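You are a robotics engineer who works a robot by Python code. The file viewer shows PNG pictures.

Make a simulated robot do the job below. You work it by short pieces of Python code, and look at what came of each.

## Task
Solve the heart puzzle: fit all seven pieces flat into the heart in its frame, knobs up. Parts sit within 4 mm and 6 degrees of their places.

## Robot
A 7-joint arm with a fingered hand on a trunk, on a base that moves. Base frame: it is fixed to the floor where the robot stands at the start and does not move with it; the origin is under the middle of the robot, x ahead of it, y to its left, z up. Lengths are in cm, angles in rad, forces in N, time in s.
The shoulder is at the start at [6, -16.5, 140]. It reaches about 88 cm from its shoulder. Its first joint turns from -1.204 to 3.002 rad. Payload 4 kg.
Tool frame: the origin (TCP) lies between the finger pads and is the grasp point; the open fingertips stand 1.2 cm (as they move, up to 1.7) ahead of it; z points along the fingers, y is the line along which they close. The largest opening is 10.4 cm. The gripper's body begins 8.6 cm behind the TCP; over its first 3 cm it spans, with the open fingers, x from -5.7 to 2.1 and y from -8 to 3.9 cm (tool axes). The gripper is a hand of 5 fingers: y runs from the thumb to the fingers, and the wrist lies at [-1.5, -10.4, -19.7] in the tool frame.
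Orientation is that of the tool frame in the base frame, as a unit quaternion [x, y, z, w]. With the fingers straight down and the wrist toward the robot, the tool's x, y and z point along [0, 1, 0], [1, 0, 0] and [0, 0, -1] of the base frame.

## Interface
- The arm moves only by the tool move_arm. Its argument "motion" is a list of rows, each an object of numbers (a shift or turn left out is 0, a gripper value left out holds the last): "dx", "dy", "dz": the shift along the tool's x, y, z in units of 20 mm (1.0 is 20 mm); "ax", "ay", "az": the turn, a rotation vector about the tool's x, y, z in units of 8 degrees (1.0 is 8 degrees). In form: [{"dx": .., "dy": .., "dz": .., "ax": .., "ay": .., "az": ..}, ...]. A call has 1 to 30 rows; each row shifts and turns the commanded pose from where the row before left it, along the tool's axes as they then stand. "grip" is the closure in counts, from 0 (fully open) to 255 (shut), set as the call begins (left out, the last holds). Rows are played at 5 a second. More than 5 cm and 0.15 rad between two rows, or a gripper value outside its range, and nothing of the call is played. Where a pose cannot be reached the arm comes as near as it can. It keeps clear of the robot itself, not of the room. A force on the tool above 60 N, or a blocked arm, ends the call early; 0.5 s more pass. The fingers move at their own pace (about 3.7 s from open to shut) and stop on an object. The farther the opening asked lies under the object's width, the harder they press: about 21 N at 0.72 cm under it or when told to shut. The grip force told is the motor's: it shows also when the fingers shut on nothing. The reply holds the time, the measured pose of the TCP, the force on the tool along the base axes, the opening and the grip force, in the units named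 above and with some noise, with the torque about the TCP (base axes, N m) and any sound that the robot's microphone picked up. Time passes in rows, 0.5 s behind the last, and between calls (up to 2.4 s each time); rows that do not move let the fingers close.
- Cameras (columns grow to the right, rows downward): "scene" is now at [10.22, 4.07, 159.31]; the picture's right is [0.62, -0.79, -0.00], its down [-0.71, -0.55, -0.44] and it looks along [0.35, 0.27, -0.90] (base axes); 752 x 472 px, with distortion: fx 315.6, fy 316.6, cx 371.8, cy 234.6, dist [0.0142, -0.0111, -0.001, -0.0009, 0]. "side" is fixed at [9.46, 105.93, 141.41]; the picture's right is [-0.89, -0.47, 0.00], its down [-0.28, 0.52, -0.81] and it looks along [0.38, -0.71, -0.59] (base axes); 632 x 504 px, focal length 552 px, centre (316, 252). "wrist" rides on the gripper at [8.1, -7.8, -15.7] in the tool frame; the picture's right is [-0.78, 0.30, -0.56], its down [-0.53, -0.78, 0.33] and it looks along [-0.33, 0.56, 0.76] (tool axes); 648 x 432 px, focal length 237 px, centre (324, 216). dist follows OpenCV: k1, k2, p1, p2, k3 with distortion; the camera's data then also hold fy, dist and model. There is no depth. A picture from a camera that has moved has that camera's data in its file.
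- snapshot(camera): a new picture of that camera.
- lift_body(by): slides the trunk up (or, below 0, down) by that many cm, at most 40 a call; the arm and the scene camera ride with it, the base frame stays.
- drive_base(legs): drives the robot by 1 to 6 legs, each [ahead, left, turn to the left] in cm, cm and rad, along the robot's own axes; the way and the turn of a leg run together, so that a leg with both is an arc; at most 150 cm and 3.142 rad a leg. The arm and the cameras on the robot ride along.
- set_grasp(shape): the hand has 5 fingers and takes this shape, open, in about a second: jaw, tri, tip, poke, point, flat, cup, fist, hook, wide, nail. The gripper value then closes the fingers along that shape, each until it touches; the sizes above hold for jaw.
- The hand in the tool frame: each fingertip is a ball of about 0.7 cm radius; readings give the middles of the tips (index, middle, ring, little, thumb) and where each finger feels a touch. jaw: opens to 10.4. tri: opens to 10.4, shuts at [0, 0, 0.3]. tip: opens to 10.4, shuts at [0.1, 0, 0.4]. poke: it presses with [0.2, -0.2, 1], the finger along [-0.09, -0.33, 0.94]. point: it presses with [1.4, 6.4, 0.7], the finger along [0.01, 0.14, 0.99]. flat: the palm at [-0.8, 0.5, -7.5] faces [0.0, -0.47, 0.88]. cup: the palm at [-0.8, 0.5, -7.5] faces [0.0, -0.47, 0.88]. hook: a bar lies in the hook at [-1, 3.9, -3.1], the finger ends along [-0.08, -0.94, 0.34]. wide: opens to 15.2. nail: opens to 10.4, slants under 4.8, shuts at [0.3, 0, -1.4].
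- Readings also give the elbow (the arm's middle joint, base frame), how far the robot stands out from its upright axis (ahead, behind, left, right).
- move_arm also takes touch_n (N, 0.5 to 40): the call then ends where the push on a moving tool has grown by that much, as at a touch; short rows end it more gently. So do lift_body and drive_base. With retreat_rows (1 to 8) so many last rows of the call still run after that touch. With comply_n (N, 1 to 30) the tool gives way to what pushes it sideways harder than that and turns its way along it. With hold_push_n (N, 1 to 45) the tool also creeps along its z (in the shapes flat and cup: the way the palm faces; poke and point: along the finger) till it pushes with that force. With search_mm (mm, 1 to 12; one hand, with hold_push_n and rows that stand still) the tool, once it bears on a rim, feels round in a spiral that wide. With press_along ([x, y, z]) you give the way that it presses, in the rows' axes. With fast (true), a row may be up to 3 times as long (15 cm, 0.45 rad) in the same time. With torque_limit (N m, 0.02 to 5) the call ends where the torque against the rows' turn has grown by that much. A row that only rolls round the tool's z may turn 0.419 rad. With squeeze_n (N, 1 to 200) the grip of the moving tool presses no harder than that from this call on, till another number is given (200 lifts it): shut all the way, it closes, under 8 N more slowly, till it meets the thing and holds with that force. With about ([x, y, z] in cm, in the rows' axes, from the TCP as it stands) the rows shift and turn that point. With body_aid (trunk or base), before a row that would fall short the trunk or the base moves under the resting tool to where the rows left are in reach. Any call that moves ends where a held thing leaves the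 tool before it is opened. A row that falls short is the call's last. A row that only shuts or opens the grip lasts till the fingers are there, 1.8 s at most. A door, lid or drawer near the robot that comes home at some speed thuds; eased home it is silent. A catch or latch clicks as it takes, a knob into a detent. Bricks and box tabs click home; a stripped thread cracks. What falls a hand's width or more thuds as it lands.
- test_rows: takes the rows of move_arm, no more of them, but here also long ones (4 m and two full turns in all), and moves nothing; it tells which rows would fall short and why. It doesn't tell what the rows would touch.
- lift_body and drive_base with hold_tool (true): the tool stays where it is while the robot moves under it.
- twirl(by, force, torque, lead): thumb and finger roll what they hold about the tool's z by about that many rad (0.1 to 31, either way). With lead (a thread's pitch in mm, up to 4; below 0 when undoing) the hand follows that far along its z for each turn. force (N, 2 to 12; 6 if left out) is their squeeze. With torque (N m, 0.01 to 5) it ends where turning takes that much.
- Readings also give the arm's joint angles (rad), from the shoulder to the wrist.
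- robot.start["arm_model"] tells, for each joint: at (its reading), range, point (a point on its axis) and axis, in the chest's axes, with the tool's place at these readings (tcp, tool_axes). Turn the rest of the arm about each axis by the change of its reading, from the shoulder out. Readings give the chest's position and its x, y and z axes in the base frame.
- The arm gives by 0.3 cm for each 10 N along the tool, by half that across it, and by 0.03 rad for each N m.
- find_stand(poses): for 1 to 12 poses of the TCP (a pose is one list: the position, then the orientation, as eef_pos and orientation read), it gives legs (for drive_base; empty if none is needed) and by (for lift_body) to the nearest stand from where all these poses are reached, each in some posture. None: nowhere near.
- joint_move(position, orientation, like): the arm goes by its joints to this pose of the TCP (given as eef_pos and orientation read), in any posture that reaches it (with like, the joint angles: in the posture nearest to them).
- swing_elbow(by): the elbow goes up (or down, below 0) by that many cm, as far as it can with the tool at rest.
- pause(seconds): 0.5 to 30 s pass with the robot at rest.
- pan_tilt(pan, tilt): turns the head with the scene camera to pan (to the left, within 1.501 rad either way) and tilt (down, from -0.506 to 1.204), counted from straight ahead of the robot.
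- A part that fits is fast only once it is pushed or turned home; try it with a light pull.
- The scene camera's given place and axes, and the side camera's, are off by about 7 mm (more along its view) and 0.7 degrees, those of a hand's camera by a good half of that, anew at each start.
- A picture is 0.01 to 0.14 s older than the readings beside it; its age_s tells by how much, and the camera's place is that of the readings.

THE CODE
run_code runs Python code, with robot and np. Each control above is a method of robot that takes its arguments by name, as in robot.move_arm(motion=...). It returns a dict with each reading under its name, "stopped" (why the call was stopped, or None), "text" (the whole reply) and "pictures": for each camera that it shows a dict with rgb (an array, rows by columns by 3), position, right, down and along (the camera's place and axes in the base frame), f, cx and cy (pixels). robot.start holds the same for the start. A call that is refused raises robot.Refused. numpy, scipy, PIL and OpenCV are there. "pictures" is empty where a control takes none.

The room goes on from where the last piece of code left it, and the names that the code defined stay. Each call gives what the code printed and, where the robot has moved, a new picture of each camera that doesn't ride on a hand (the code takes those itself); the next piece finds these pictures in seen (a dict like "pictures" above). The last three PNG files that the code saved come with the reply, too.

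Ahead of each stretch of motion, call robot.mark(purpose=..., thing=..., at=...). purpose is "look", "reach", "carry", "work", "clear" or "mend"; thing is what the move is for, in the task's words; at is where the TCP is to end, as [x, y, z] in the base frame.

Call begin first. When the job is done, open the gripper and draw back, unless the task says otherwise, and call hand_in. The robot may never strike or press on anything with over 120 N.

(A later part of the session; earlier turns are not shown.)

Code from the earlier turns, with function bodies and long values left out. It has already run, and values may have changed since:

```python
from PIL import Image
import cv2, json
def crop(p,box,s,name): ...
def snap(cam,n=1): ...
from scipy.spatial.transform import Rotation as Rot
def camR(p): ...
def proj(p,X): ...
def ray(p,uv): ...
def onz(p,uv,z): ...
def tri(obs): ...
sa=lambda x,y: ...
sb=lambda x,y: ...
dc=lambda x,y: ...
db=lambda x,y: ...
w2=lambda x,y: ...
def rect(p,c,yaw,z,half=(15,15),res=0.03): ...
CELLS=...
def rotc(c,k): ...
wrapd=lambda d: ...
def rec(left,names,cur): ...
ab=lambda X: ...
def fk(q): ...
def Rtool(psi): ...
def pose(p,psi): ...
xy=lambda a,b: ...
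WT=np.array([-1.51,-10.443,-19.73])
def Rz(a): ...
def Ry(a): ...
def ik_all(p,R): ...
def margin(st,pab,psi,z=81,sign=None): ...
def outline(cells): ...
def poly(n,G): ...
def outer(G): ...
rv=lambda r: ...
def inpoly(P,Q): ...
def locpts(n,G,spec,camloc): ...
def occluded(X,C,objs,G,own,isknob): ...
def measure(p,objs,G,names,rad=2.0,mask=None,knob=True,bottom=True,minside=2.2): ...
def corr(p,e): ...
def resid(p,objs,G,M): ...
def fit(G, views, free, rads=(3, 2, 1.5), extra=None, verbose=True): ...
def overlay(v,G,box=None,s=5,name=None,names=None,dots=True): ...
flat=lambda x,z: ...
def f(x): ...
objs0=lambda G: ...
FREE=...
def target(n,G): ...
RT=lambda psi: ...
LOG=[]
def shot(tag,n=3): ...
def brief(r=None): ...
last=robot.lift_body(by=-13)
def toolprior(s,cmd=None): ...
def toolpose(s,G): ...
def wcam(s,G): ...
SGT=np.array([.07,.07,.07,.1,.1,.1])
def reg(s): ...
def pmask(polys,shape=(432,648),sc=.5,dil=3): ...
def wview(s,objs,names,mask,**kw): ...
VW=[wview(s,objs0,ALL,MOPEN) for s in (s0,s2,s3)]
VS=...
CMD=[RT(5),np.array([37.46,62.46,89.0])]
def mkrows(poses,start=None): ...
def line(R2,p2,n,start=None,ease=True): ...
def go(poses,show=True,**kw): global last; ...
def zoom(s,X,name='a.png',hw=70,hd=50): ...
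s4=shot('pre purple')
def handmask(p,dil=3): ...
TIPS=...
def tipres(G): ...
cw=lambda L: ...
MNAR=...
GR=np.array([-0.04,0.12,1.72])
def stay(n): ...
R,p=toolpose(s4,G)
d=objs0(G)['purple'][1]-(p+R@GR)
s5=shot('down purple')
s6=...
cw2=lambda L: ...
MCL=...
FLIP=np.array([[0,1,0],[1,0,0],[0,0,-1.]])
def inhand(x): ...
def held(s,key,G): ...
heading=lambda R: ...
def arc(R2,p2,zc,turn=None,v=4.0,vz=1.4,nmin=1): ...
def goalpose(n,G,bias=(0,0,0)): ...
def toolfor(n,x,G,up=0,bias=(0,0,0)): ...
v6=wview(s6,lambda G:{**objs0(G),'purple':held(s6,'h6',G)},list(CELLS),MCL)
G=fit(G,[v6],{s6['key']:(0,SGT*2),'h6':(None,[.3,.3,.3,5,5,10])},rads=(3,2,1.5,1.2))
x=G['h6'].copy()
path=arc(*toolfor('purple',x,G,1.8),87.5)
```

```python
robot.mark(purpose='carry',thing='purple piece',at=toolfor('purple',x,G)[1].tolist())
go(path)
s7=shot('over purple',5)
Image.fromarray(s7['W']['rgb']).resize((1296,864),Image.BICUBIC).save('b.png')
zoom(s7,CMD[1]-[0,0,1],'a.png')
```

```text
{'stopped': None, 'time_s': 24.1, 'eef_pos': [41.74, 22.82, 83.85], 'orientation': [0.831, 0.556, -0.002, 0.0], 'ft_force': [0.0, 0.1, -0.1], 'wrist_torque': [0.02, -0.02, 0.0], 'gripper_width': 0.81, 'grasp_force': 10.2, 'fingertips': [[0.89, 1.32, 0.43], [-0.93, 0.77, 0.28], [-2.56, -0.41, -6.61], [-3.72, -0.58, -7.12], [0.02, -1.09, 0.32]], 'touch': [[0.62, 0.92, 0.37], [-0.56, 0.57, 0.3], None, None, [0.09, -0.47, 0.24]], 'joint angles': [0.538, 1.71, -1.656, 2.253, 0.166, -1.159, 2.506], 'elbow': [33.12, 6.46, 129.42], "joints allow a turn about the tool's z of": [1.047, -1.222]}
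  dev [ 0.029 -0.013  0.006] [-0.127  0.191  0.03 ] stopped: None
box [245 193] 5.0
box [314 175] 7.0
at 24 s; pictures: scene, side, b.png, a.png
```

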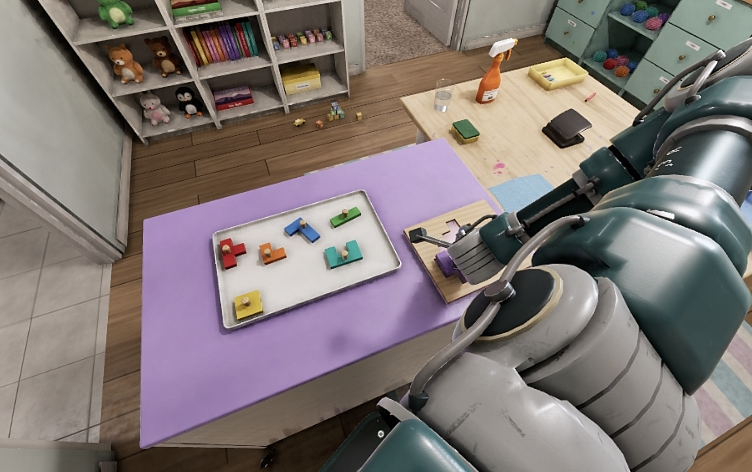

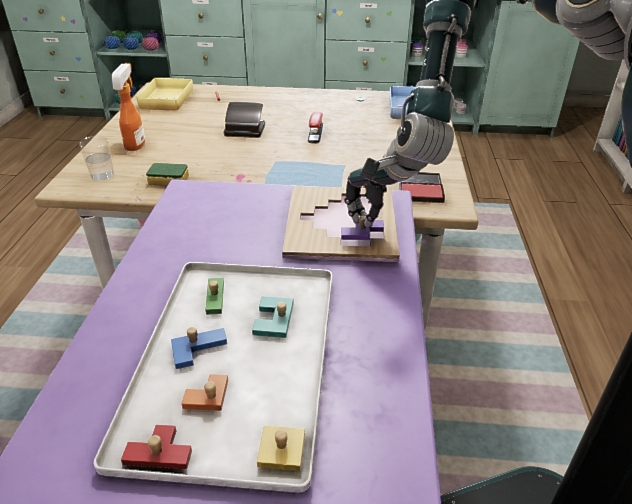

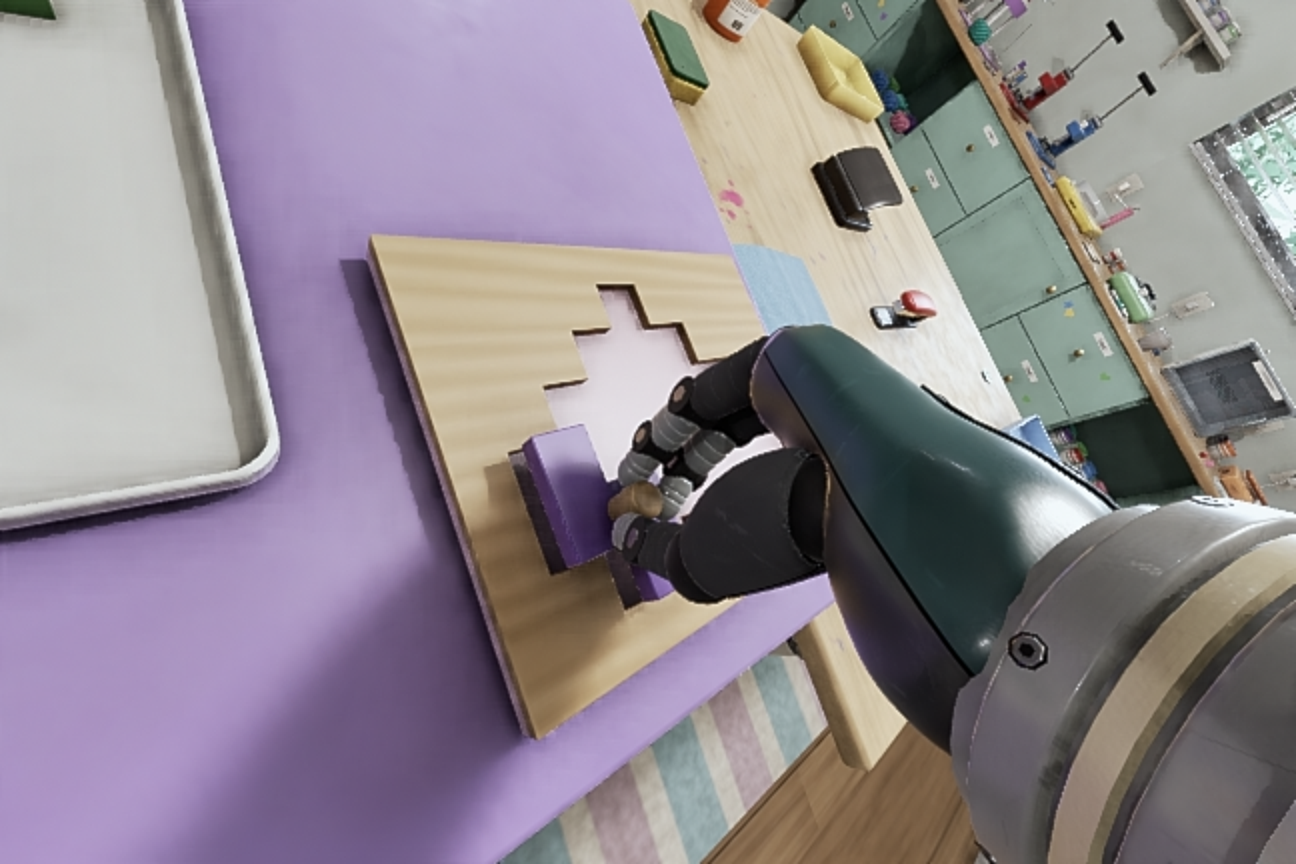

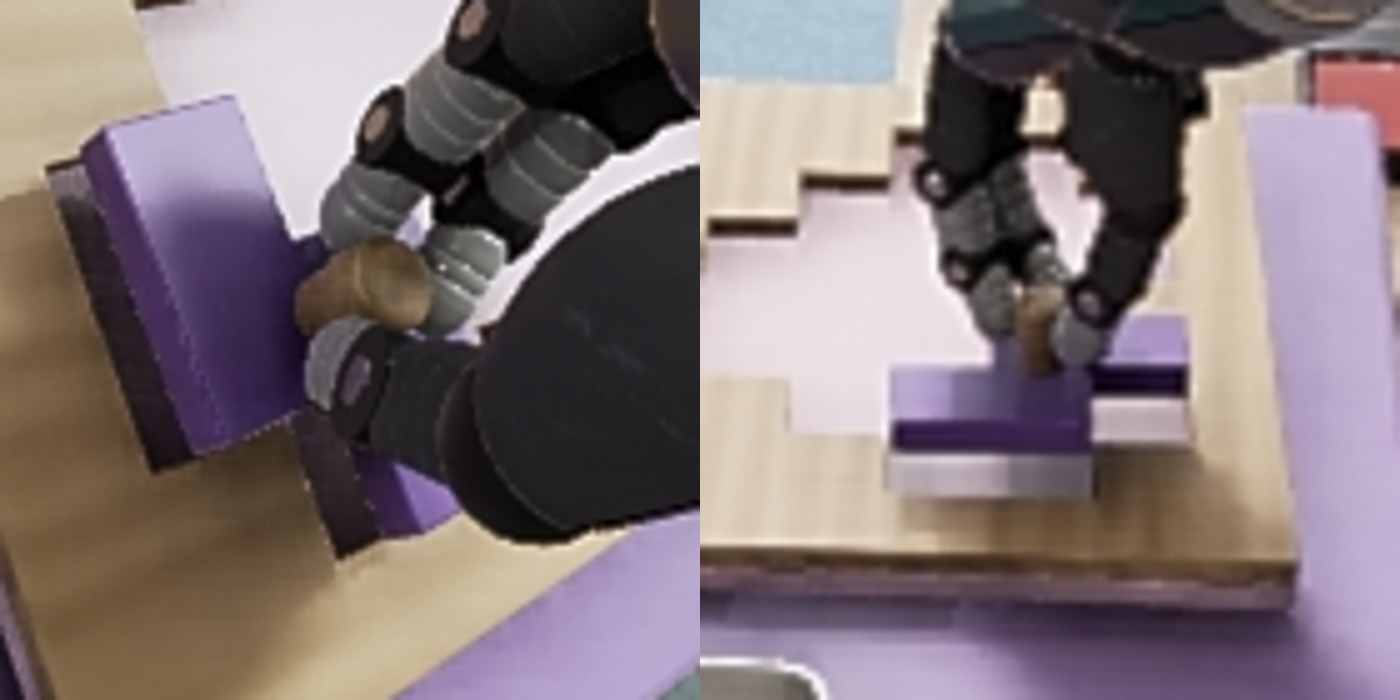

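```python
def capmask(p,s,G):
    R,t=toolpose(s,G); ft=np.array(s['r']['fingertips']); m=np.zeros(p['rgb'].shape[:2],np.uint8); ch=[]
    for i in(0,1): ch.append([(*ft[i],.8),(ft[i][0],ft[i][1]*.8+2,-2.3,1.0),(ft[i][0],ft[i][1]*.3+2.7,-6,1.3)])
    ch.append([(*ft[4],.85),(0,ft[4][1]*.8-1.3,-1.5,1.1),(0,ft[4][1]*.5-2.7,-5,1.7),(0,-2.5,-8,2.3)])
    ch.append([(-3,0,-6.5,2),(-3,3,-5,2)]); ch.append([(-1.5,1,-8.5,4),(-1.5,-6,-14,4),(-1.5,-10.4,-19.7,6.5)]); ch.append([(0,-8,-17,2),(8.5,-8.5,-16.5,3.3)])
    ch=[np.c_[np.array(c)[:,:3]@R.T+t,np.array(c)[:,3]] for c in ch]+[np.array([np.r_[R@WT+t,5],np.r_[s['r']['elbow'],7]])]
    for c in ch:
        for a,b in zip(c[:-1],c[1:]):
            for x in np.linspace(0,1,12):
                q=a+(b-a)*x; z=(q[:3]-p['position'])@p['along']; u=proj(p,q[:3])[0]
                if z>5: cv2.circle(m,(int(u[0]),int(u[1])),int(q[3]*p['f']/z+1.5),1,-1)
    return m>0
def boost(p):
    q=dict(p); q['rgb']=(255*(p['rgb']/255.)**0.6).round().astype(np.uint8); return q
def dview(s,objs,names,**kw):
    reg(s); return dict(cam=lambda G:corr(s['D'],G['cd']),objs=objs,names=names,kw=dict(mask=capmask(corr(s['D'],G['cd']),s,G),**kw),s=s)
import inspect
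G['h7']=G['h6'].copy()
o7=lambda G:{'frame':flat(G['frame'],G['zf'][0]),'purple':held(s7,'h7',G)}
v7=wview(s7,o7,['frame','purple'],MCL); d7=dview(s7,o7,['frame','purple'])
G=fit(G,[v7,d7],{s7['key']:(0,SGT*3),'h7':(None,[.3,.3,.3,5,5,10])},rads=(3,2,1.5))
FREE[s7['key']]=(0,SGT); FREE['h7']=(None,[.3,.3,.3,5,5,10]); VW+=[v7,d7]
G=fit(G,VS+VW,FREE,rads=(1.5,1.2),extra=tipres,verbose=['cw','cd','c','g','gf','w','d','h','kn','zt','zf','frame','h7',s7['key']])
def relpose(n,Rp,G):
    R,p=flat(G['frame'],G['zf'][0]); t=target(n,G); d=R.T@(Rp[1]-p)-[t[0],t[1],G['h'][0]-G['d'][0]]
    return np.r_[d,np.degrees(Rot.from_matrix(R.T@Rp[0]@Rz(np.radians(t[2])).T).as_rotvec())]
print('rel',relpose('purple',held(s7,'h7',G),G))
overlay(v7,G,box=(175,105,400,380),name='a.png');overlay(d7,G,s=8,name='b.png');
```

```text
views [(313, 0.12), (218, 0.16)]
  e7 [ 0.027 -0.027  0.065 -0.065 -0.013  0.016] +- [0.021 0.021 0.027 0.129 0.129 0.071]
  h7 [ 0.192  0.178  1.741  2.038  0.49  47.458] +- [0.017 0.022 0.04  0.75  0.552 0.421]
views [(354, 0.13), (869, 0.14), (386, 0.08), (325, 0.12), (491, 0.11), (455, 0.14), (606, 0.13), (556, 0.14), (488, 0.14), (330, 0.11), (217, 0.16)]
  cd [ 0.275  0.106  0.299  0.012  0.315 -0.018] +- [0.129 0.107 0.141 0.057 0.081 0.071]
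  cw [-0.108  0.543 -0.036  0.167  0.35  -0.09 ] +- [0.036 0.041 0.093 0.073 0.066 0.078]
  c [2.806] +- [0.006]
  g [0.088] +- [0.005]
  gf [0.044] +- [0.013]
  h [1.08] +- [0.008]
  d [0.685] +- [0.02]
  w [2.554 2.681] +- [0.017 0.018]
  kn [0.605 0.794 2.241 0.312] +- [0.009 0.008 0.032 0.046]
  zt [79.614] +- [0.096]
  zf [79.838] +- [0.096]
  frame [48.637 18.305 24.778] +- [0.071 0.082 0.101]
  e7 [ 0.011 -0.008  0.04  -0.01   0.003  0.021] +- [0.052 0.048 0.041 0.085 0.078 0.071]
  h7 [ 0.195  0.173  1.735  2.245  0.433 47.393] +- [0.056 0.05  0.094 0.814 0.587 0.469]
rel [ 0.098 -0.024  2.001  1.878  1.421  0.282]
at 24 s; pictures: a.png, b.png
```

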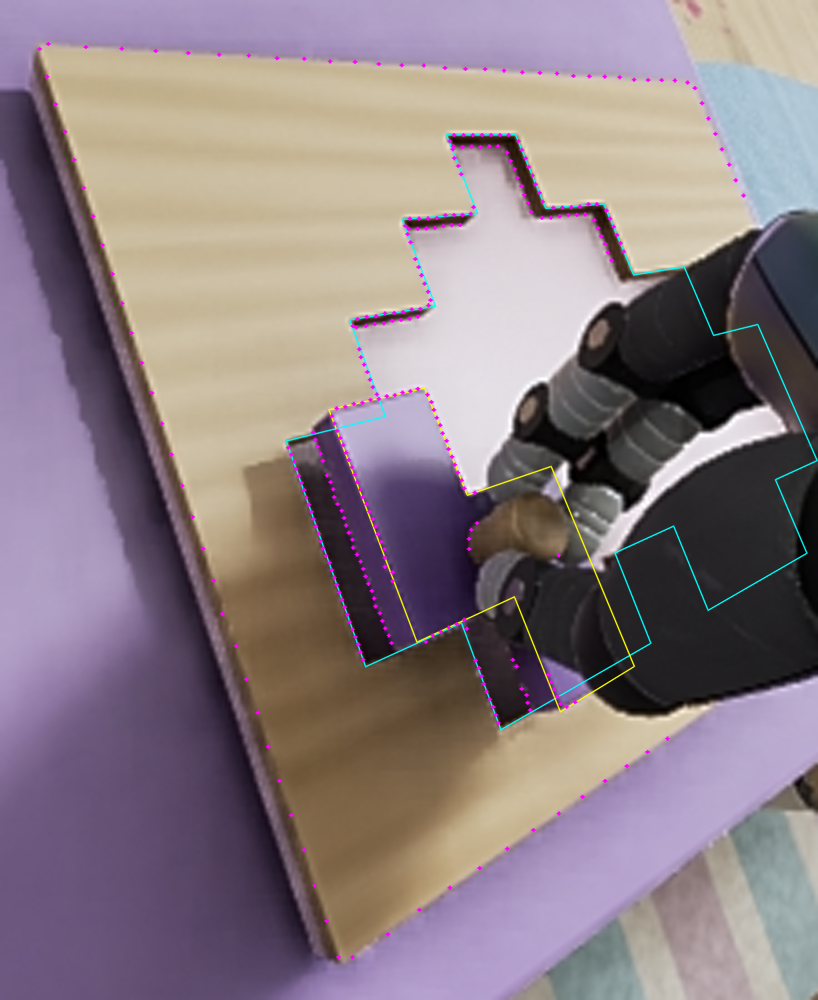

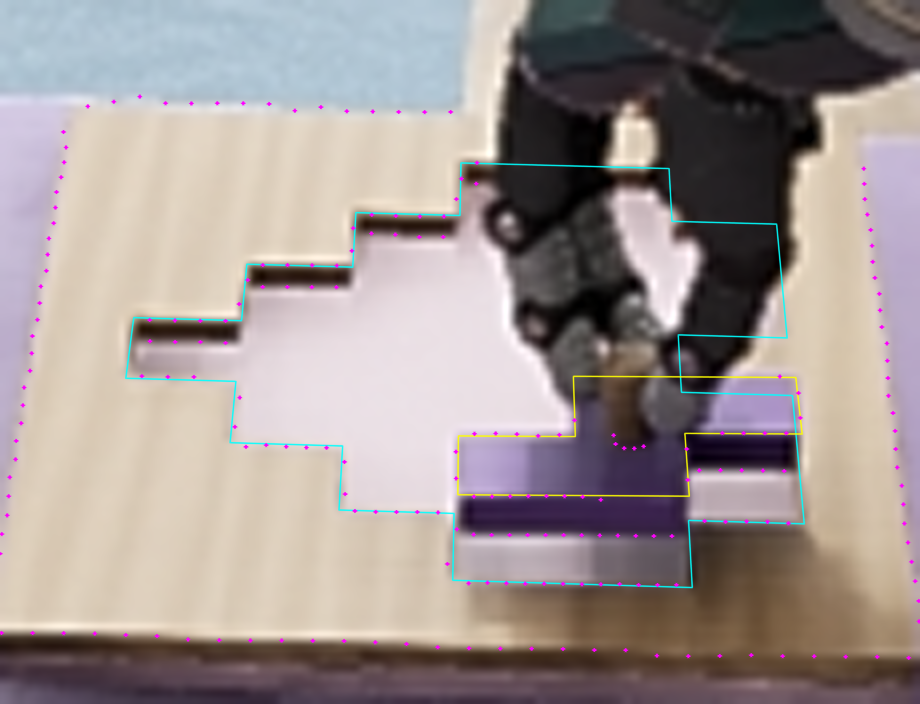

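```python
def seatpath(n,s,key,bias=(0,0,0),tiltgain=0.85,deep=0.08):
    Rt,pt=toolpose(s,G); Rp,pp=held(s,key,G); Rg,pg=goalpose(n,G,bias)
    w=Rot.from_matrix(Rg@Rp.T).as_rotvec(); w[:2]*=tiltgain; dR=rv(w)
    R2=dR@CMD[0]; p2=CMD[1]+(pg-dR@(pp-pt)-pt); h=pp[2]-pg[2]; h1=min(h-0.2,1.35)
    path=line(R2,p2+[0,0,h1],max(2,int(np.ceil(np.linalg.norm(w)/0.05))),ease=False)
    return path+[(R2,p2+[0,0,z]) for z in np.linspace(h1,-deep,8)[1:]]
path=seatpath('purple',s7,'h7',bias=(0,0.02,0)); print(path[-1][1])
go(path,touch_n=3)
s8=shot('seat purple',5)
G['h8']=G['h7'].copy()
o8=lambda G:{'frame':flat(G['frame'],G['zf'][0]),'purple':held(s8,'h8',G)}
v8=wview(s8,o8,['frame','purple'],MCL,bottom=False); d8=dview(s8,o8,['frame','purple'],bottom=False)
G=fit(G,[v8,d8],{s8['key']:(0,SGT*2),'h8':(None,[.2,.2,.2,3,3,5])},rads=(2,1.5,1.2))
print('rel',relpose('purple',held(s8,'h8',G),G))
zoom(s8,CMD[1]-[0,0,1],'b.png'); overlay(v8,G,box=(230,170,400,330),name='a.png');
```

```text
[41.55  22.862 81.757]
{'stopped': None, 'time_s': 26.4, 'eef_pos': [41.54, 22.85, 81.98], 'orientation': [0.833, 0.554, 0.007, 0.013], 'ft_force': [1.0, -0.2, 2.7], 'wrist_torque': [-0.06, -0.03, -0.02], 'gripper_width': 0.81, 'grasp_force': 6.0, 'fingertips': [[0.89, 1.32, 0.43], [-0.93, 0.77, 0.28], [-2.56, -0.41, -6.61], [-3.72, -0.58, -7.12], [0.02, -1.09, 0.32]], 'touch': [[0.55, 0.89, 0.42], [-0.48, 0.63, 0.3], None, None, [0.1, -0.47, 0.32]], 'joint angles': [0.515, 1.639, -1.684, 2.21, 0.108, -1.211, 2.573], 'elbow': [34.13, 7.08, 127.49], "joints allow a turn about the tool's z of": [0.873, -1.396]}
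  dev [-0.01  -0.012  0.223] [ 0.152  0.271 -0.005] stopped: None
views [(264, 0.14), (184, 0.18)]
  e8 [-0.031 -0.109  0.033  0.03   0.054 -0.112] +- [0.016 0.016 0.023 0.108 0.102 0.069]
  h8 [ 0.18   0.166  1.746  2.246  0.464 47.398] +- [0.021 0.027 0.045 0.706 0.654 0.484]
rel [-0.11  -0.063 -0.004  0.614  0.181 -0.237]
box [245 193] 5.0
box [315 184] 7.0
at 26 s; pictures: scene, side, b.png, a.png
```

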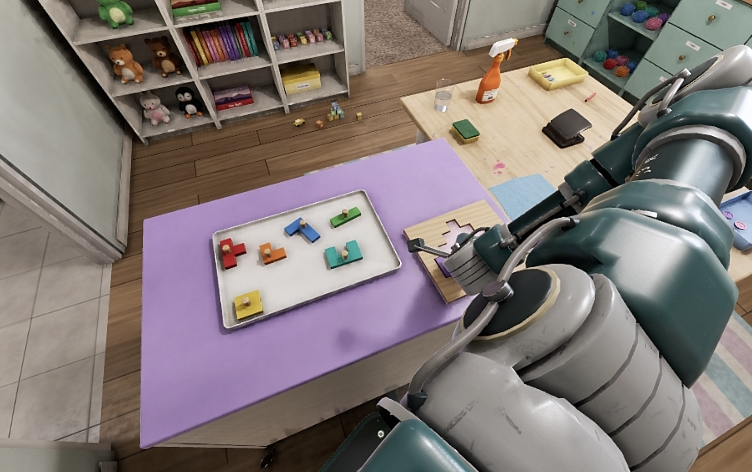

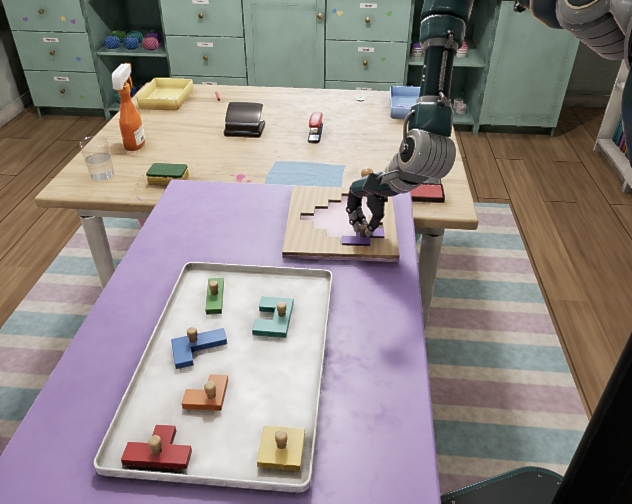

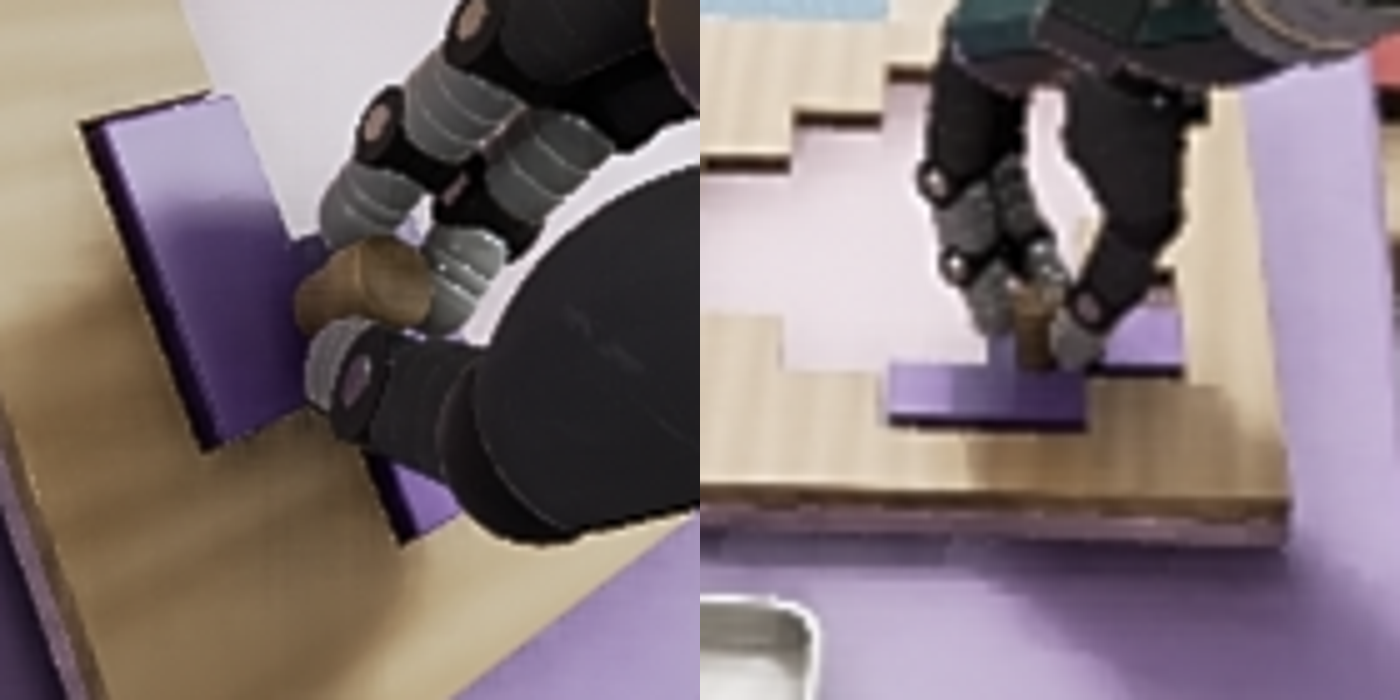

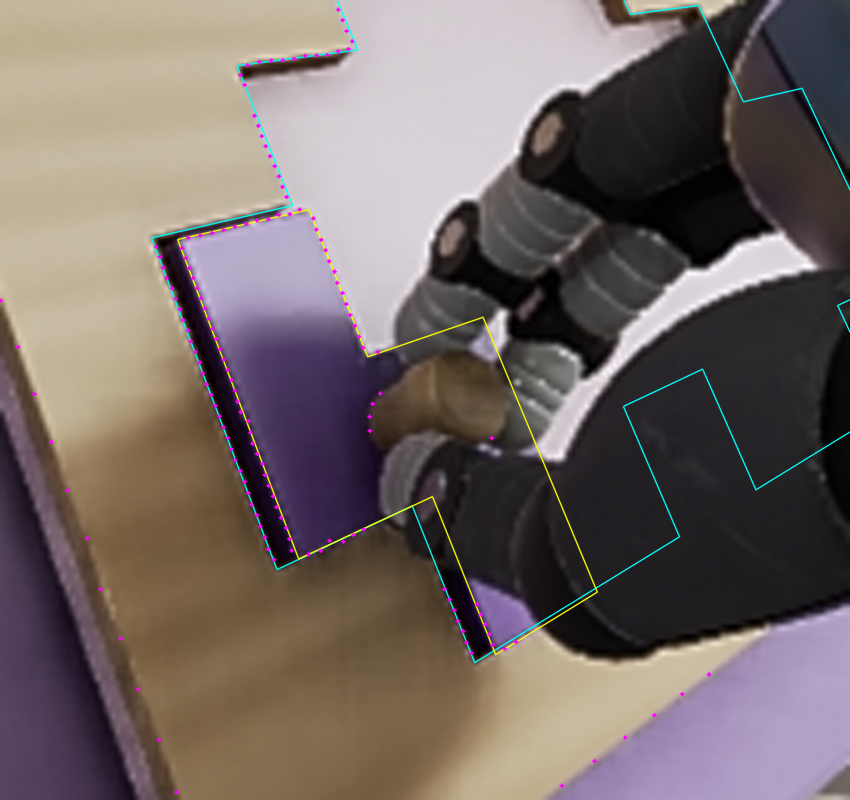

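```python
robot.mark(purpose='clear',thing='purple piece',at=(CMD[1]+[0,0,4]).tolist())
go(stay(1),grip=182)
s9=shot('rel purple',4)
PLACED=[]
def placedpose(n,G):
    e=G['p_'+n]; R,p=goalpose(n,G,(e[0],e[1],e[5])); Rf=Rz(np.radians(G['frame'][2]))
    return rv(Rf@np.radians([e[3],e[4],0]))@R,p+[0,0,e[2]]
def world(placed,s=None,n=None,key=None):
    placed=list(placed)
    def o(G):
        d=objs0(G); d.update({m:placedpose(m,G) for m in placed})
        if n: d[n]=held(s,key,G)
        return d
    return o
PLACED.append('purple'); G['p_purple']=relpose('purple',held(s8,'h8',G),G)*[1,1,0,0,0,1]
v9=wview(s9,world(PLACED),['frame','purple'],MNAR,bottom=False); d9=dview(s9,world(PLACED),['frame','purple'],bottom=False)
G=fit(G,[v9,d9],{s9['key']:(0,SGT*2),'p_purple':(None,[.2,.2,.03,.05,.05,3])},rads=(2,1.5,1.2))
print('tool-cmd',toolpose(s9,G)[1]-CMD[1],toolpose(s8,G)[1]-CMD[1])
overlay(v9,G,box=(230,170,400,330),name='a.png');
GR=np.array([0.1,0.15,1.72])
def trial(n,psi,turn):
    pk=np.r_[G['t_'+n][:2],81.3]; pl=goalpose(n,G)[1]+[0,0,1.7]; up=np.array([0,0,5.])
    ps=[(CMD[0],CMD[1]+up)]; ps+=line(RT(psi),pk+up,8,start=ps[-1],ease=False); ps+=[(RT(psi),pk),(RT(psi),pk+up)]
    ps+=[(RT(psi+turn*t),pk+up+(pl-pk)*t) for t in np.arange(1,13)/12]+[(RT(psi+turn),pl)]
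    t=robot.test_rows(motion=mkrows(ps))['text']; print(n,psi,turn,t.split('fingertips')[0])
for psi in (50,70,90,110): trial('teal',psi,-176)
trial('teal',-80,184)
```

```text
{'stopped': None, 'time_s': 28.1, 'eef_pos': [41.52, 22.9, 81.93], 'orientation': [0.833, 0.554, 0.007, 0.013], 'ft_force': [0.5, -0.4, -0.1], 'mean force': [0.23, -0.38, 0.46], 'wrist_torque': [0.02, 0.04, -0.01], 'gripper_width': 2.92, 'grasp_force': 0.1, 'fingertips': [[0.85, 2.17, 0.36], [-0.96, 2.19, 0.4], [-2.52, -0.72, -5.58], [-3.62, -0.74, -6.2], [-0.01, -2.33, 0.4]], 'joint angles': [0.515, 1.637, -1.684, 2.21, 0.108, -1.211, 2.573], 'elbow': [34.36, 7.39, 126.99], "joints allow a turn about the tool's z of": [0.873, -1.396]}
  dev [-0.03   0.038  0.173] [ 0.152  0.271 -0.005] stopped: None
views [(264, 0.14), (185, 0.18)]
  e9 [-0.016 -0.094  0.046 -0.048  0.158 -0.128] +- [0.016 0.016 0.027 0.107 0.106 0.067]
  p_purple [-0.046  0.062 -0.011  0.005  0.002  0.31 ] +- [0.021 0.023 0.026 0.05  0.05  0.357]
tool-cmd [-0.008 -0.063  0.176] [-0.005 -0.129  0.212]
teal 50 -176 every row is in reach

teal 70 -176 every row is in reach

teal 90 -176 every row is in reach

teal 110 -176 every row is in reach

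teal -80 184 every row is in reach
at 28 s; pictures: scene, side, a.png
```

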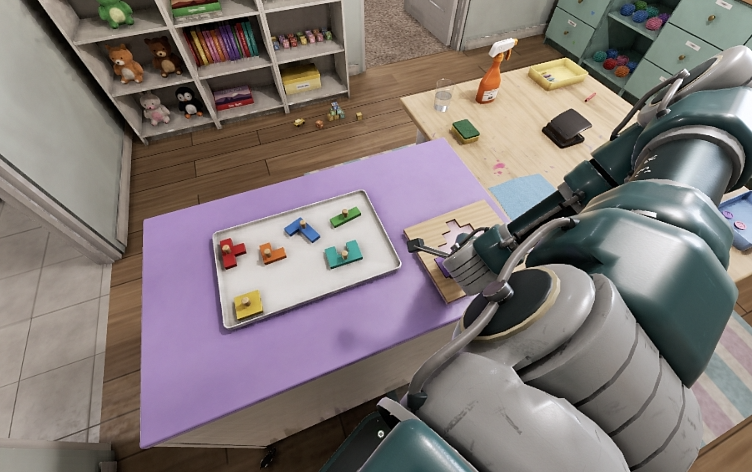

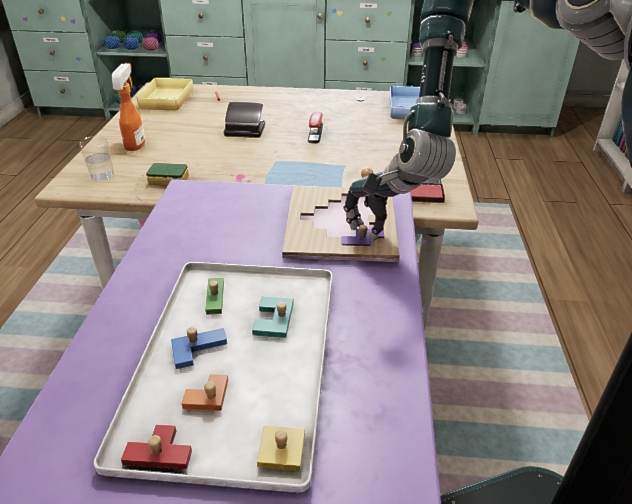

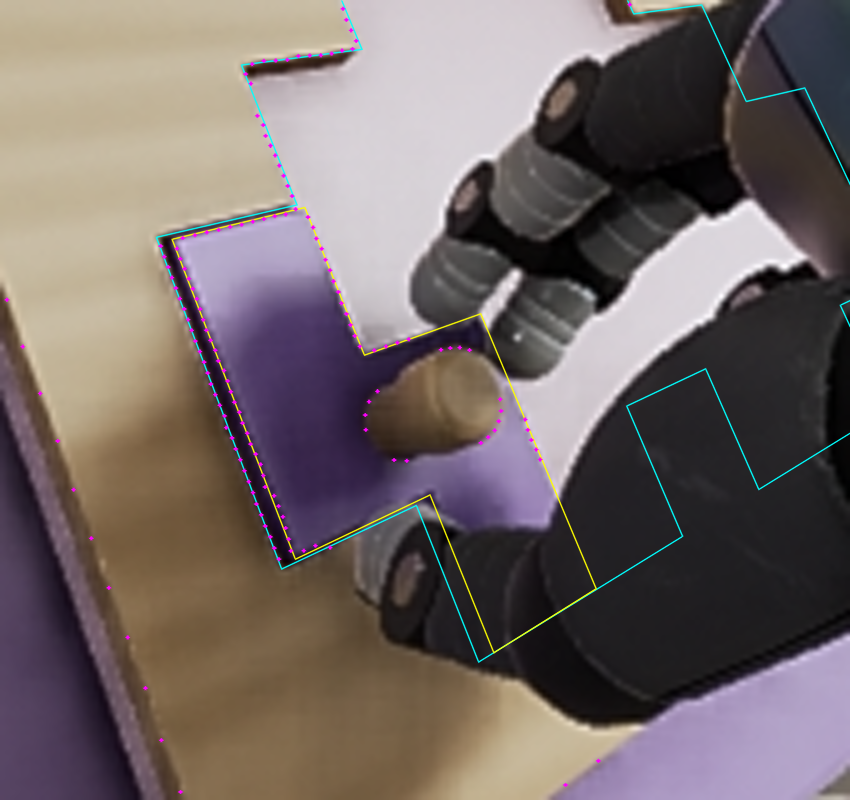

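```python
OFF=np.array([0.03,-0.05,0.0])
TRAYN=lambda:[m for m in CELLS if m not in PLACED]
def short(): print({k:last.get(k) for k in('time_s','ft_force','gripper_width','grasp_force','touch','joint angles','elbow')},[l for l in last['text'].split('\n') if 'sound' in l or 'heard' in l])
def checked(path):
    t=robot.test_rows(motion=mkrows(path))['text']
    if not t.startswith('every row is in reach'): raise RuntimeError(t)
    return path
def reach(n,psi,turn=None):
    global G
    R=RT(psi); p=objs0(G)[n][1]-R@GR-OFF
    path=checked(arc(R,p,87,turn=turn,vz=1.3))
    robot.mark(purpose='reach',thing=n+' piece',at=p.tolist())
    go(path,show=False); short()
    s=shot('down '+n); v=wview(s,world(PLACED),TRAYN(),MNAR)
    G=fit(G,[v],{s['key']:(0,SGT*[3,3,3,1.5,1.5,1.5])},rads=(3,2,1.5))
    Rt,pt=toolpose(s,G); k=Rt.T@(objs0(G)[n][1]-pt); print('knob in tool',k,'tool-cmd',pt-CMD[1]); s['v']=v
    overlay(v,G,box=(230,170,400,330),s=4,name='a.png',names=[n])
    return s,k
def grip(n):
    global G
    go(stay(1),show=False,grip=255,squeeze_n=10); short()
    s=shot('grip '+n); key='hg_'+n; G[key]=np.r_[0.17,0.17,1.72,0,0,wrapd(G['t_'+n][2]-heading(CMD[0]))]
    o=world(PLACED,s,n,key); v=wview(s,o,TRAYN(),MCL); d=dview(s,o,[n])
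    G=fit(G,[v,d],{s['key']:(0,SGT*1.5),key:(None,[.3,.3,.2,3,3,10])},rads=(3,2,1.5,1.2))
    overlay(v,G,box=(230,170,400,330),s=4,name='b.png',names=[n]); return s
s,k=reach('yellow',-15)
if not last['stopped'] and np.abs(k-GR).max()<0.25: s=grip('yellow')
```

```text
dev [-0.142 -0.196 -0.114] [-0.175  0.148  0.178] stopped: None
{'time_s': 32.9, 'ft_force': [-1.3, -0.3, -0.3], 'gripper_width': 2.92, 'grasp_force': 0.0, 'touch': None, 'joint angles': [0.883, 0.487, -1.518, 1.731, 0.321, -1.651, 1.953], 'elbow': [36.44, 38.52, 107.15]} []
views [(265, 0.14)]
  e10 [ 0.01   0.074  0.012  0.035 -0.001  0.027] +- [0.019 0.012 0.035 0.109 0.101 0.058]
knob in tool [0.196 0.222 1.68 ] tool-cmd [-0.019 -0.154 -0.039]
  dev [-0.092 -0.206 -0.184] [-0.088  0.074  0.178] stopped: None
{'time_s': 34.6, 'ft_force': [0.1, -0.3, 0.7], 'gripper_width': 0.78, 'grasp_force': 10.1, 'touch': [[0.74, 0.84, 0.42], [-0.37, 0.37, 0.29], None, None, [0.12, -0.63, 0.41]], 'joint angles': [0.883, 0.485, -1.518, 1.735, 0.321, -1.653, 1.955], 'elbow': [36.99, 38.71, 107.35]} []
views [(261, 0.15), (61, 0.23)]
  e11 [ 0.011 -0.043  0.094  0.036  0.006  0.028] +- [0.032 0.023 0.041 0.123 0.109 0.092]
  hg_yellow [ 0.21   0.145  1.852  0.953  0.45  19.345] +- [0.024 0.026 0.076 0.629 0.736 0.309]
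at 35 s; pictures: scene, side, a.png, b.png
```

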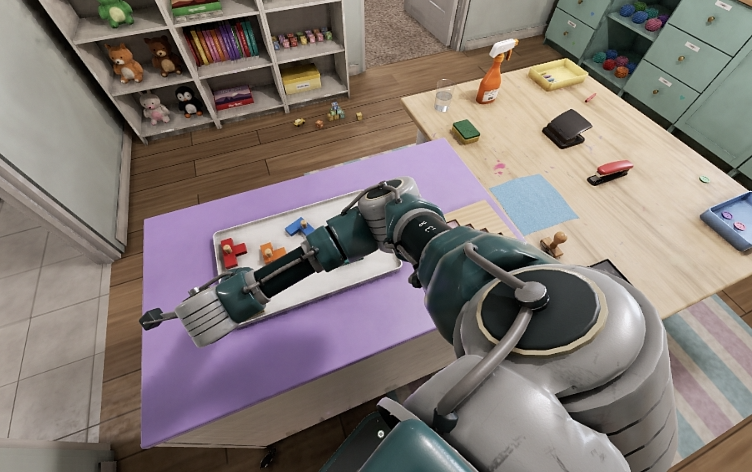

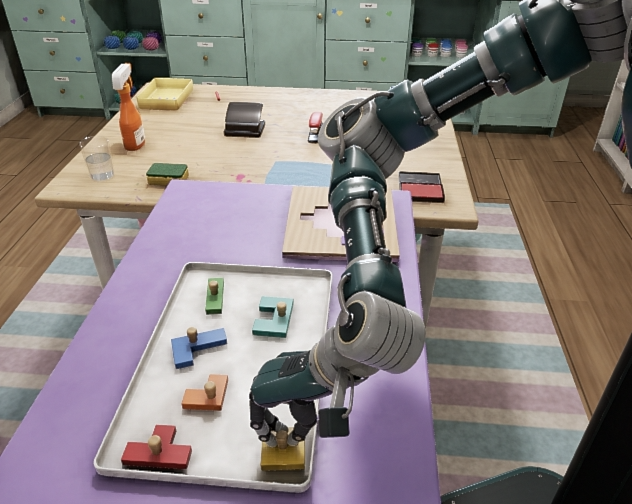

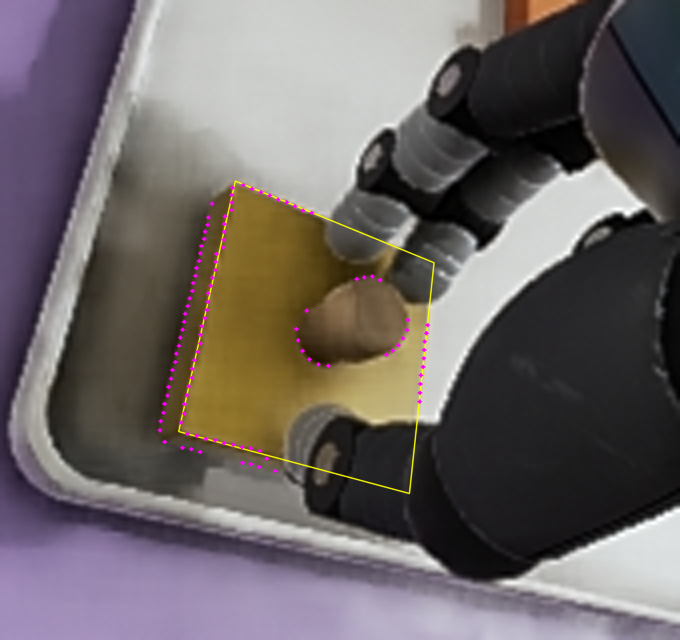

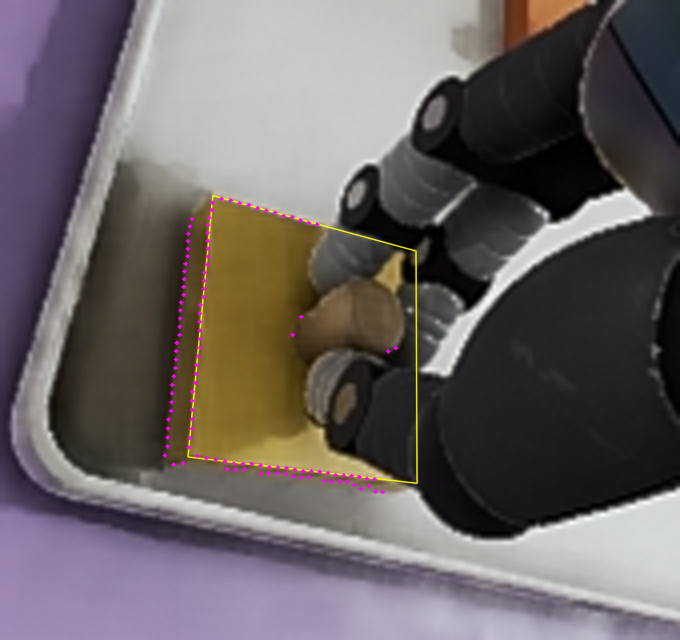

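```python
GR=np.array([-0.08,0.1,1.72]); OFF=np.array([0.0,-0.12,-0.03]); OFFP=np.array([0.0,-0.06,0.15])
def look_held(n,tag,init,bottom=True,rads=(3,2,1.5,1.2),sg=[.3,.3,.1,3,3,10]):
    global G
    s=shot(tag+' '+n,5); key='h%d'%len(LOG)+tag; G[key]=G[init].copy(); s['hk']=key
    o=world(PLACED,s,n,key)
    vs=[wview(s,o,['frame']+PLACED,MCL,bottom=False),wview(s,o,[n],MCL,bottom=bottom),dview(s,o,[n],bottom=bottom)]
    G=fit(G,vs,{s['key']:(0,SGT*[2,2,2,1,1,1]),key:(None,sg)},rads=rads)
    print('rel',relpose(n,held(s,key,G),G),'tool-cmd',toolpose(s,G)[1]-CMD[1]); s['vs']=vs
    a=overlay(dict(vs[0],M={**vs[0]['M'],**vs[1]['M']}),G,box=(215,165,395,335),names=['frame',n]+PLACED)
    b=overlay(vs[2],G,box=(295,180,390,265),s=10,names=[n]); Image.fromarray(np.hstack([a,b])).save('a.png'); return s
def carry(n,turn=None,up=1.8):
    x=G['hg_'+n].copy(); x[3:5]*=0.5; x[2]=1.75
    R,p=toolfor(n,x,G,up)
    if turn is not None: turn=turn+wrapd(heading(R)-heading(CMD[0])-turn)
    path=checked(arc(R,p-OFFP,87.7,turn=turn))
    robot.mark(purpose='carry',thing=n+' piece',at=(p-[0,0,up]).tolist())
    go(path,show=False); short()
    return look_held(n,'over','hg_'+n)
so=carry('yellow')
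```

```text
dev [-0.099 -0.011 -0.012] [0.032 0.164 0.159] stopped: None
{'time_s': 39.8, 'ft_force': [-0.3, -0.8, 0.0], 'gripper_width': 0.77, 'grasp_force': 9.9, 'touch': [[0.69, 0.91, 0.44], [-0.48, 0.33, 0.25], None, None, [0.07, -0.59, 0.29]], 'joint angles': [0.689, 1.808, -1.808, 2.079, -0.126, -0.695, 2.246], 'elbow': [31.09, 4.94, 131.48]} []
views [(412, 0.2), (111, 0.16), (41, 0.37)]
  e12 [ 0.052 -0.099  0.038  0.     0.067 -0.133] +- [0.008 0.008 0.015 0.057 0.072 0.042]
  h11over [ 0.289 -0.013  1.653  2.945 -0.346 19.075] +- [0.019 0.017 0.054 0.591 0.86  0.295]
rel [-0.097  0.128  1.795  0.351  2.71  -0.229] tool-cmd [ 0.03  -0.048  0.05 ]
at 40 s; pictures: scene, side, a.png
```

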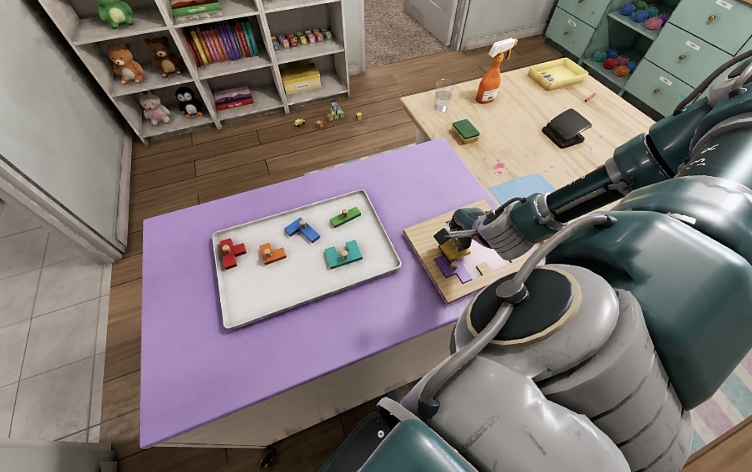

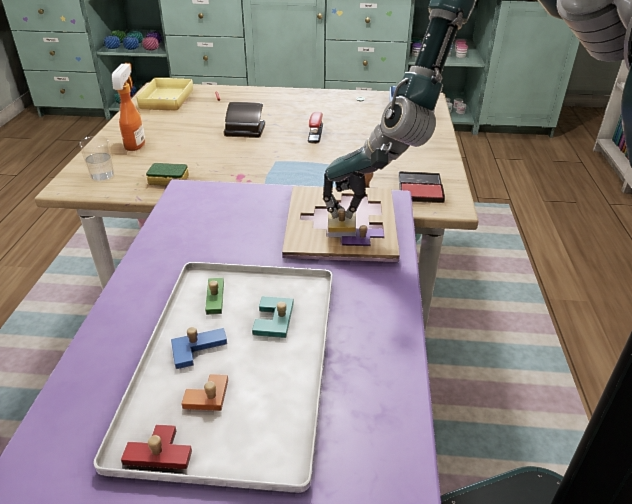

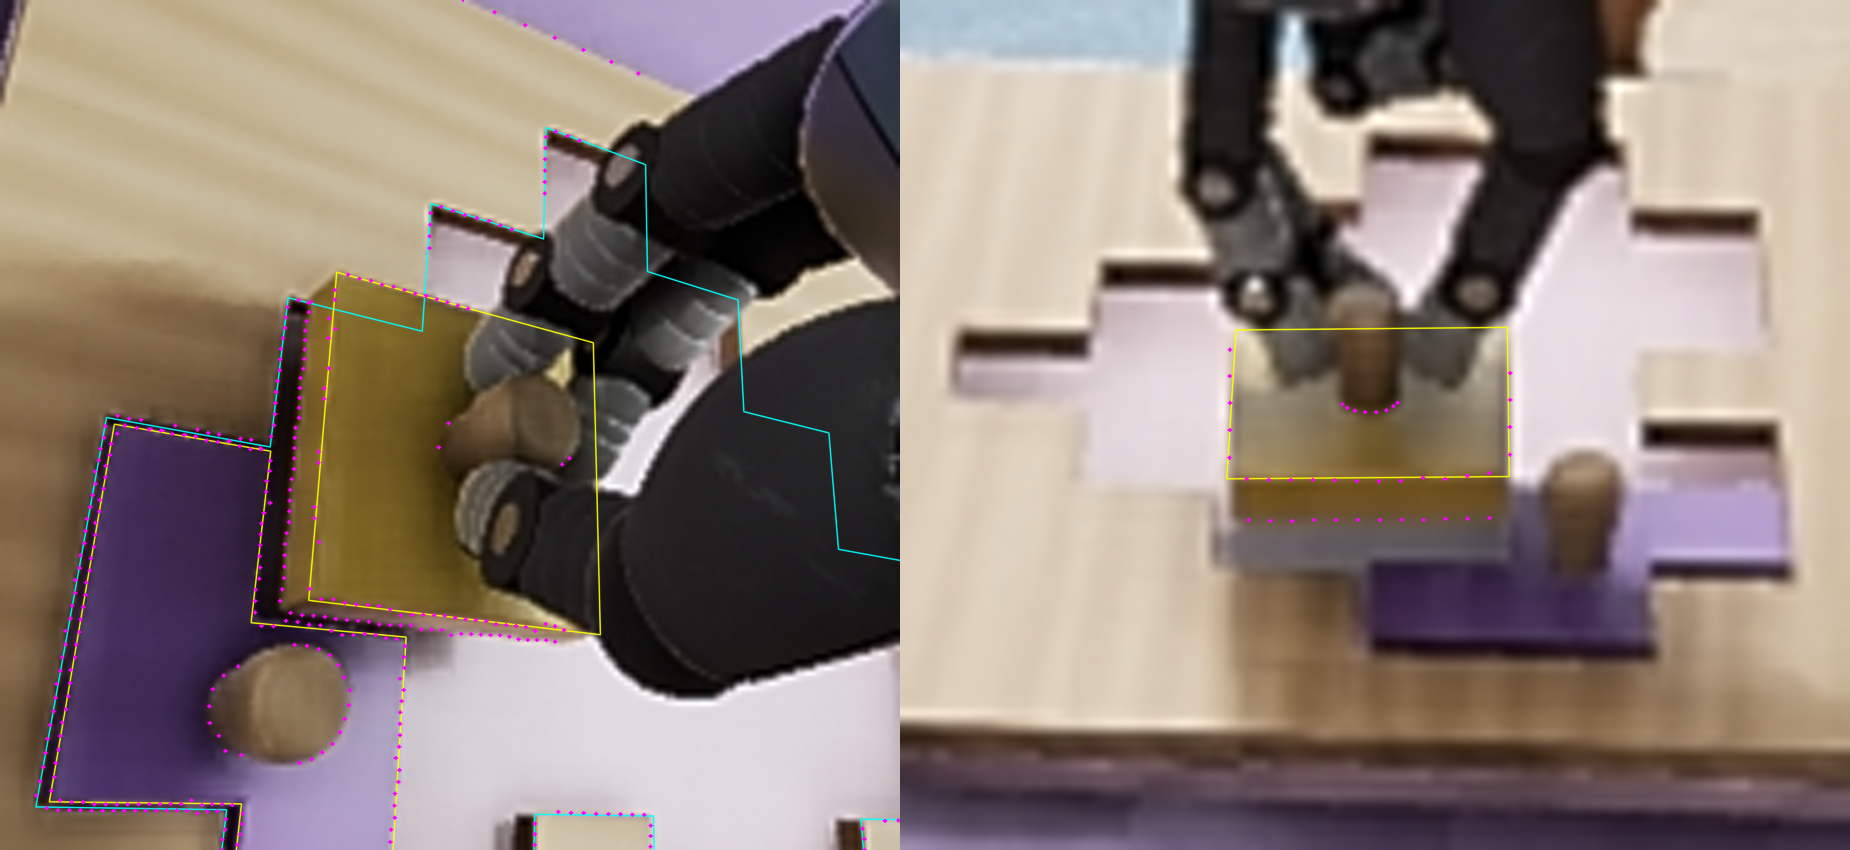

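```python
def refit(s,n):
    global G
    fr={s['key']:(0,SGT*[2,2,2,1,1,1]),s['hk']:(None,[.3,.3,.1,3,3,10])}
    for m in PLACED: fr['p_'+m]=(None,[.05,.05,.005,.01,.01,.6])
    G=fit(G,s['vs'],fr,rads=(1.5,1.2)); print('rel',relpose(n,held(s,s['hk'],G),G))
def seat(n,s,bias=(0,0,0),**kw):
    path=seatpath(n,s,s['hk'],bias=bias,**kw)
    go(path,show=False,touch_n=3); short()
    return look_held(n,'seat',s['hk'],bottom=False,rads=(2,1.5,1.2),sg=[.2,.2,.1,2,2,5])
refit(so,'yellow')
ss=seat('yellow',so,bias=(-0.02,0,0))
```

```text
views [(413, 0.18), (108, 0.14), (40, 0.3)]
  e12 [ 0.017 -0.113  0.034  0.03  -0.053 -0.037] +- [0.01  0.009 0.014 0.058 0.077 0.045]
  h11over [ 0.315 -0.034  1.572  3.183 -1.156 18.9  ] +- [0.018 0.016 0.051 0.576 0.845 0.296]
  p_purple [-0.093  0.06  -0.01   0.005  0.002  0.245] +- [0.011 0.009 0.005 0.01  0.01  0.147]
rel [-0.143  0.161  1.872 -0.366  3.079 -0.311]
  dev [-0.008 -0.098  0.147] [0.055 0.041 0.268] stopped: None
{'time_s': 41.9, 'ft_force': [-0.5, -0.6, 1.6], 'gripper_width': 0.76, 'grasp_force': 10.1, 'touch': [[0.69, 0.77, 0.44], [-0.37, 0.41, 0.28], None, None, [0.09, -0.68, 0.3]], 'joint angles': [0.705, 1.751, -1.892, 2.03, -0.291, -0.731, 2.403], 'elbow': [32.22, 5.37, 129.62]} []
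views [(390, 0.22), (67, 0.16), (27, 0.09)]
  e13 [ 0.035 -0.009 -0.008 -0.004 -0.069 -0.003] +- [0.007 0.007 0.013 0.056 0.071 0.044]
  h12seat [ 0.295  0.001  1.557  3.958 -0.957 19.146] +- [0.023 0.023 0.054 0.66  1.117 0.424]
rel [ 0.027 -0.006  0.007  0.326  0.941  0.427] tool-cmd [ 0.001 -0.032  0.115]
at 42 s; pictures: scene, side, a.png
```

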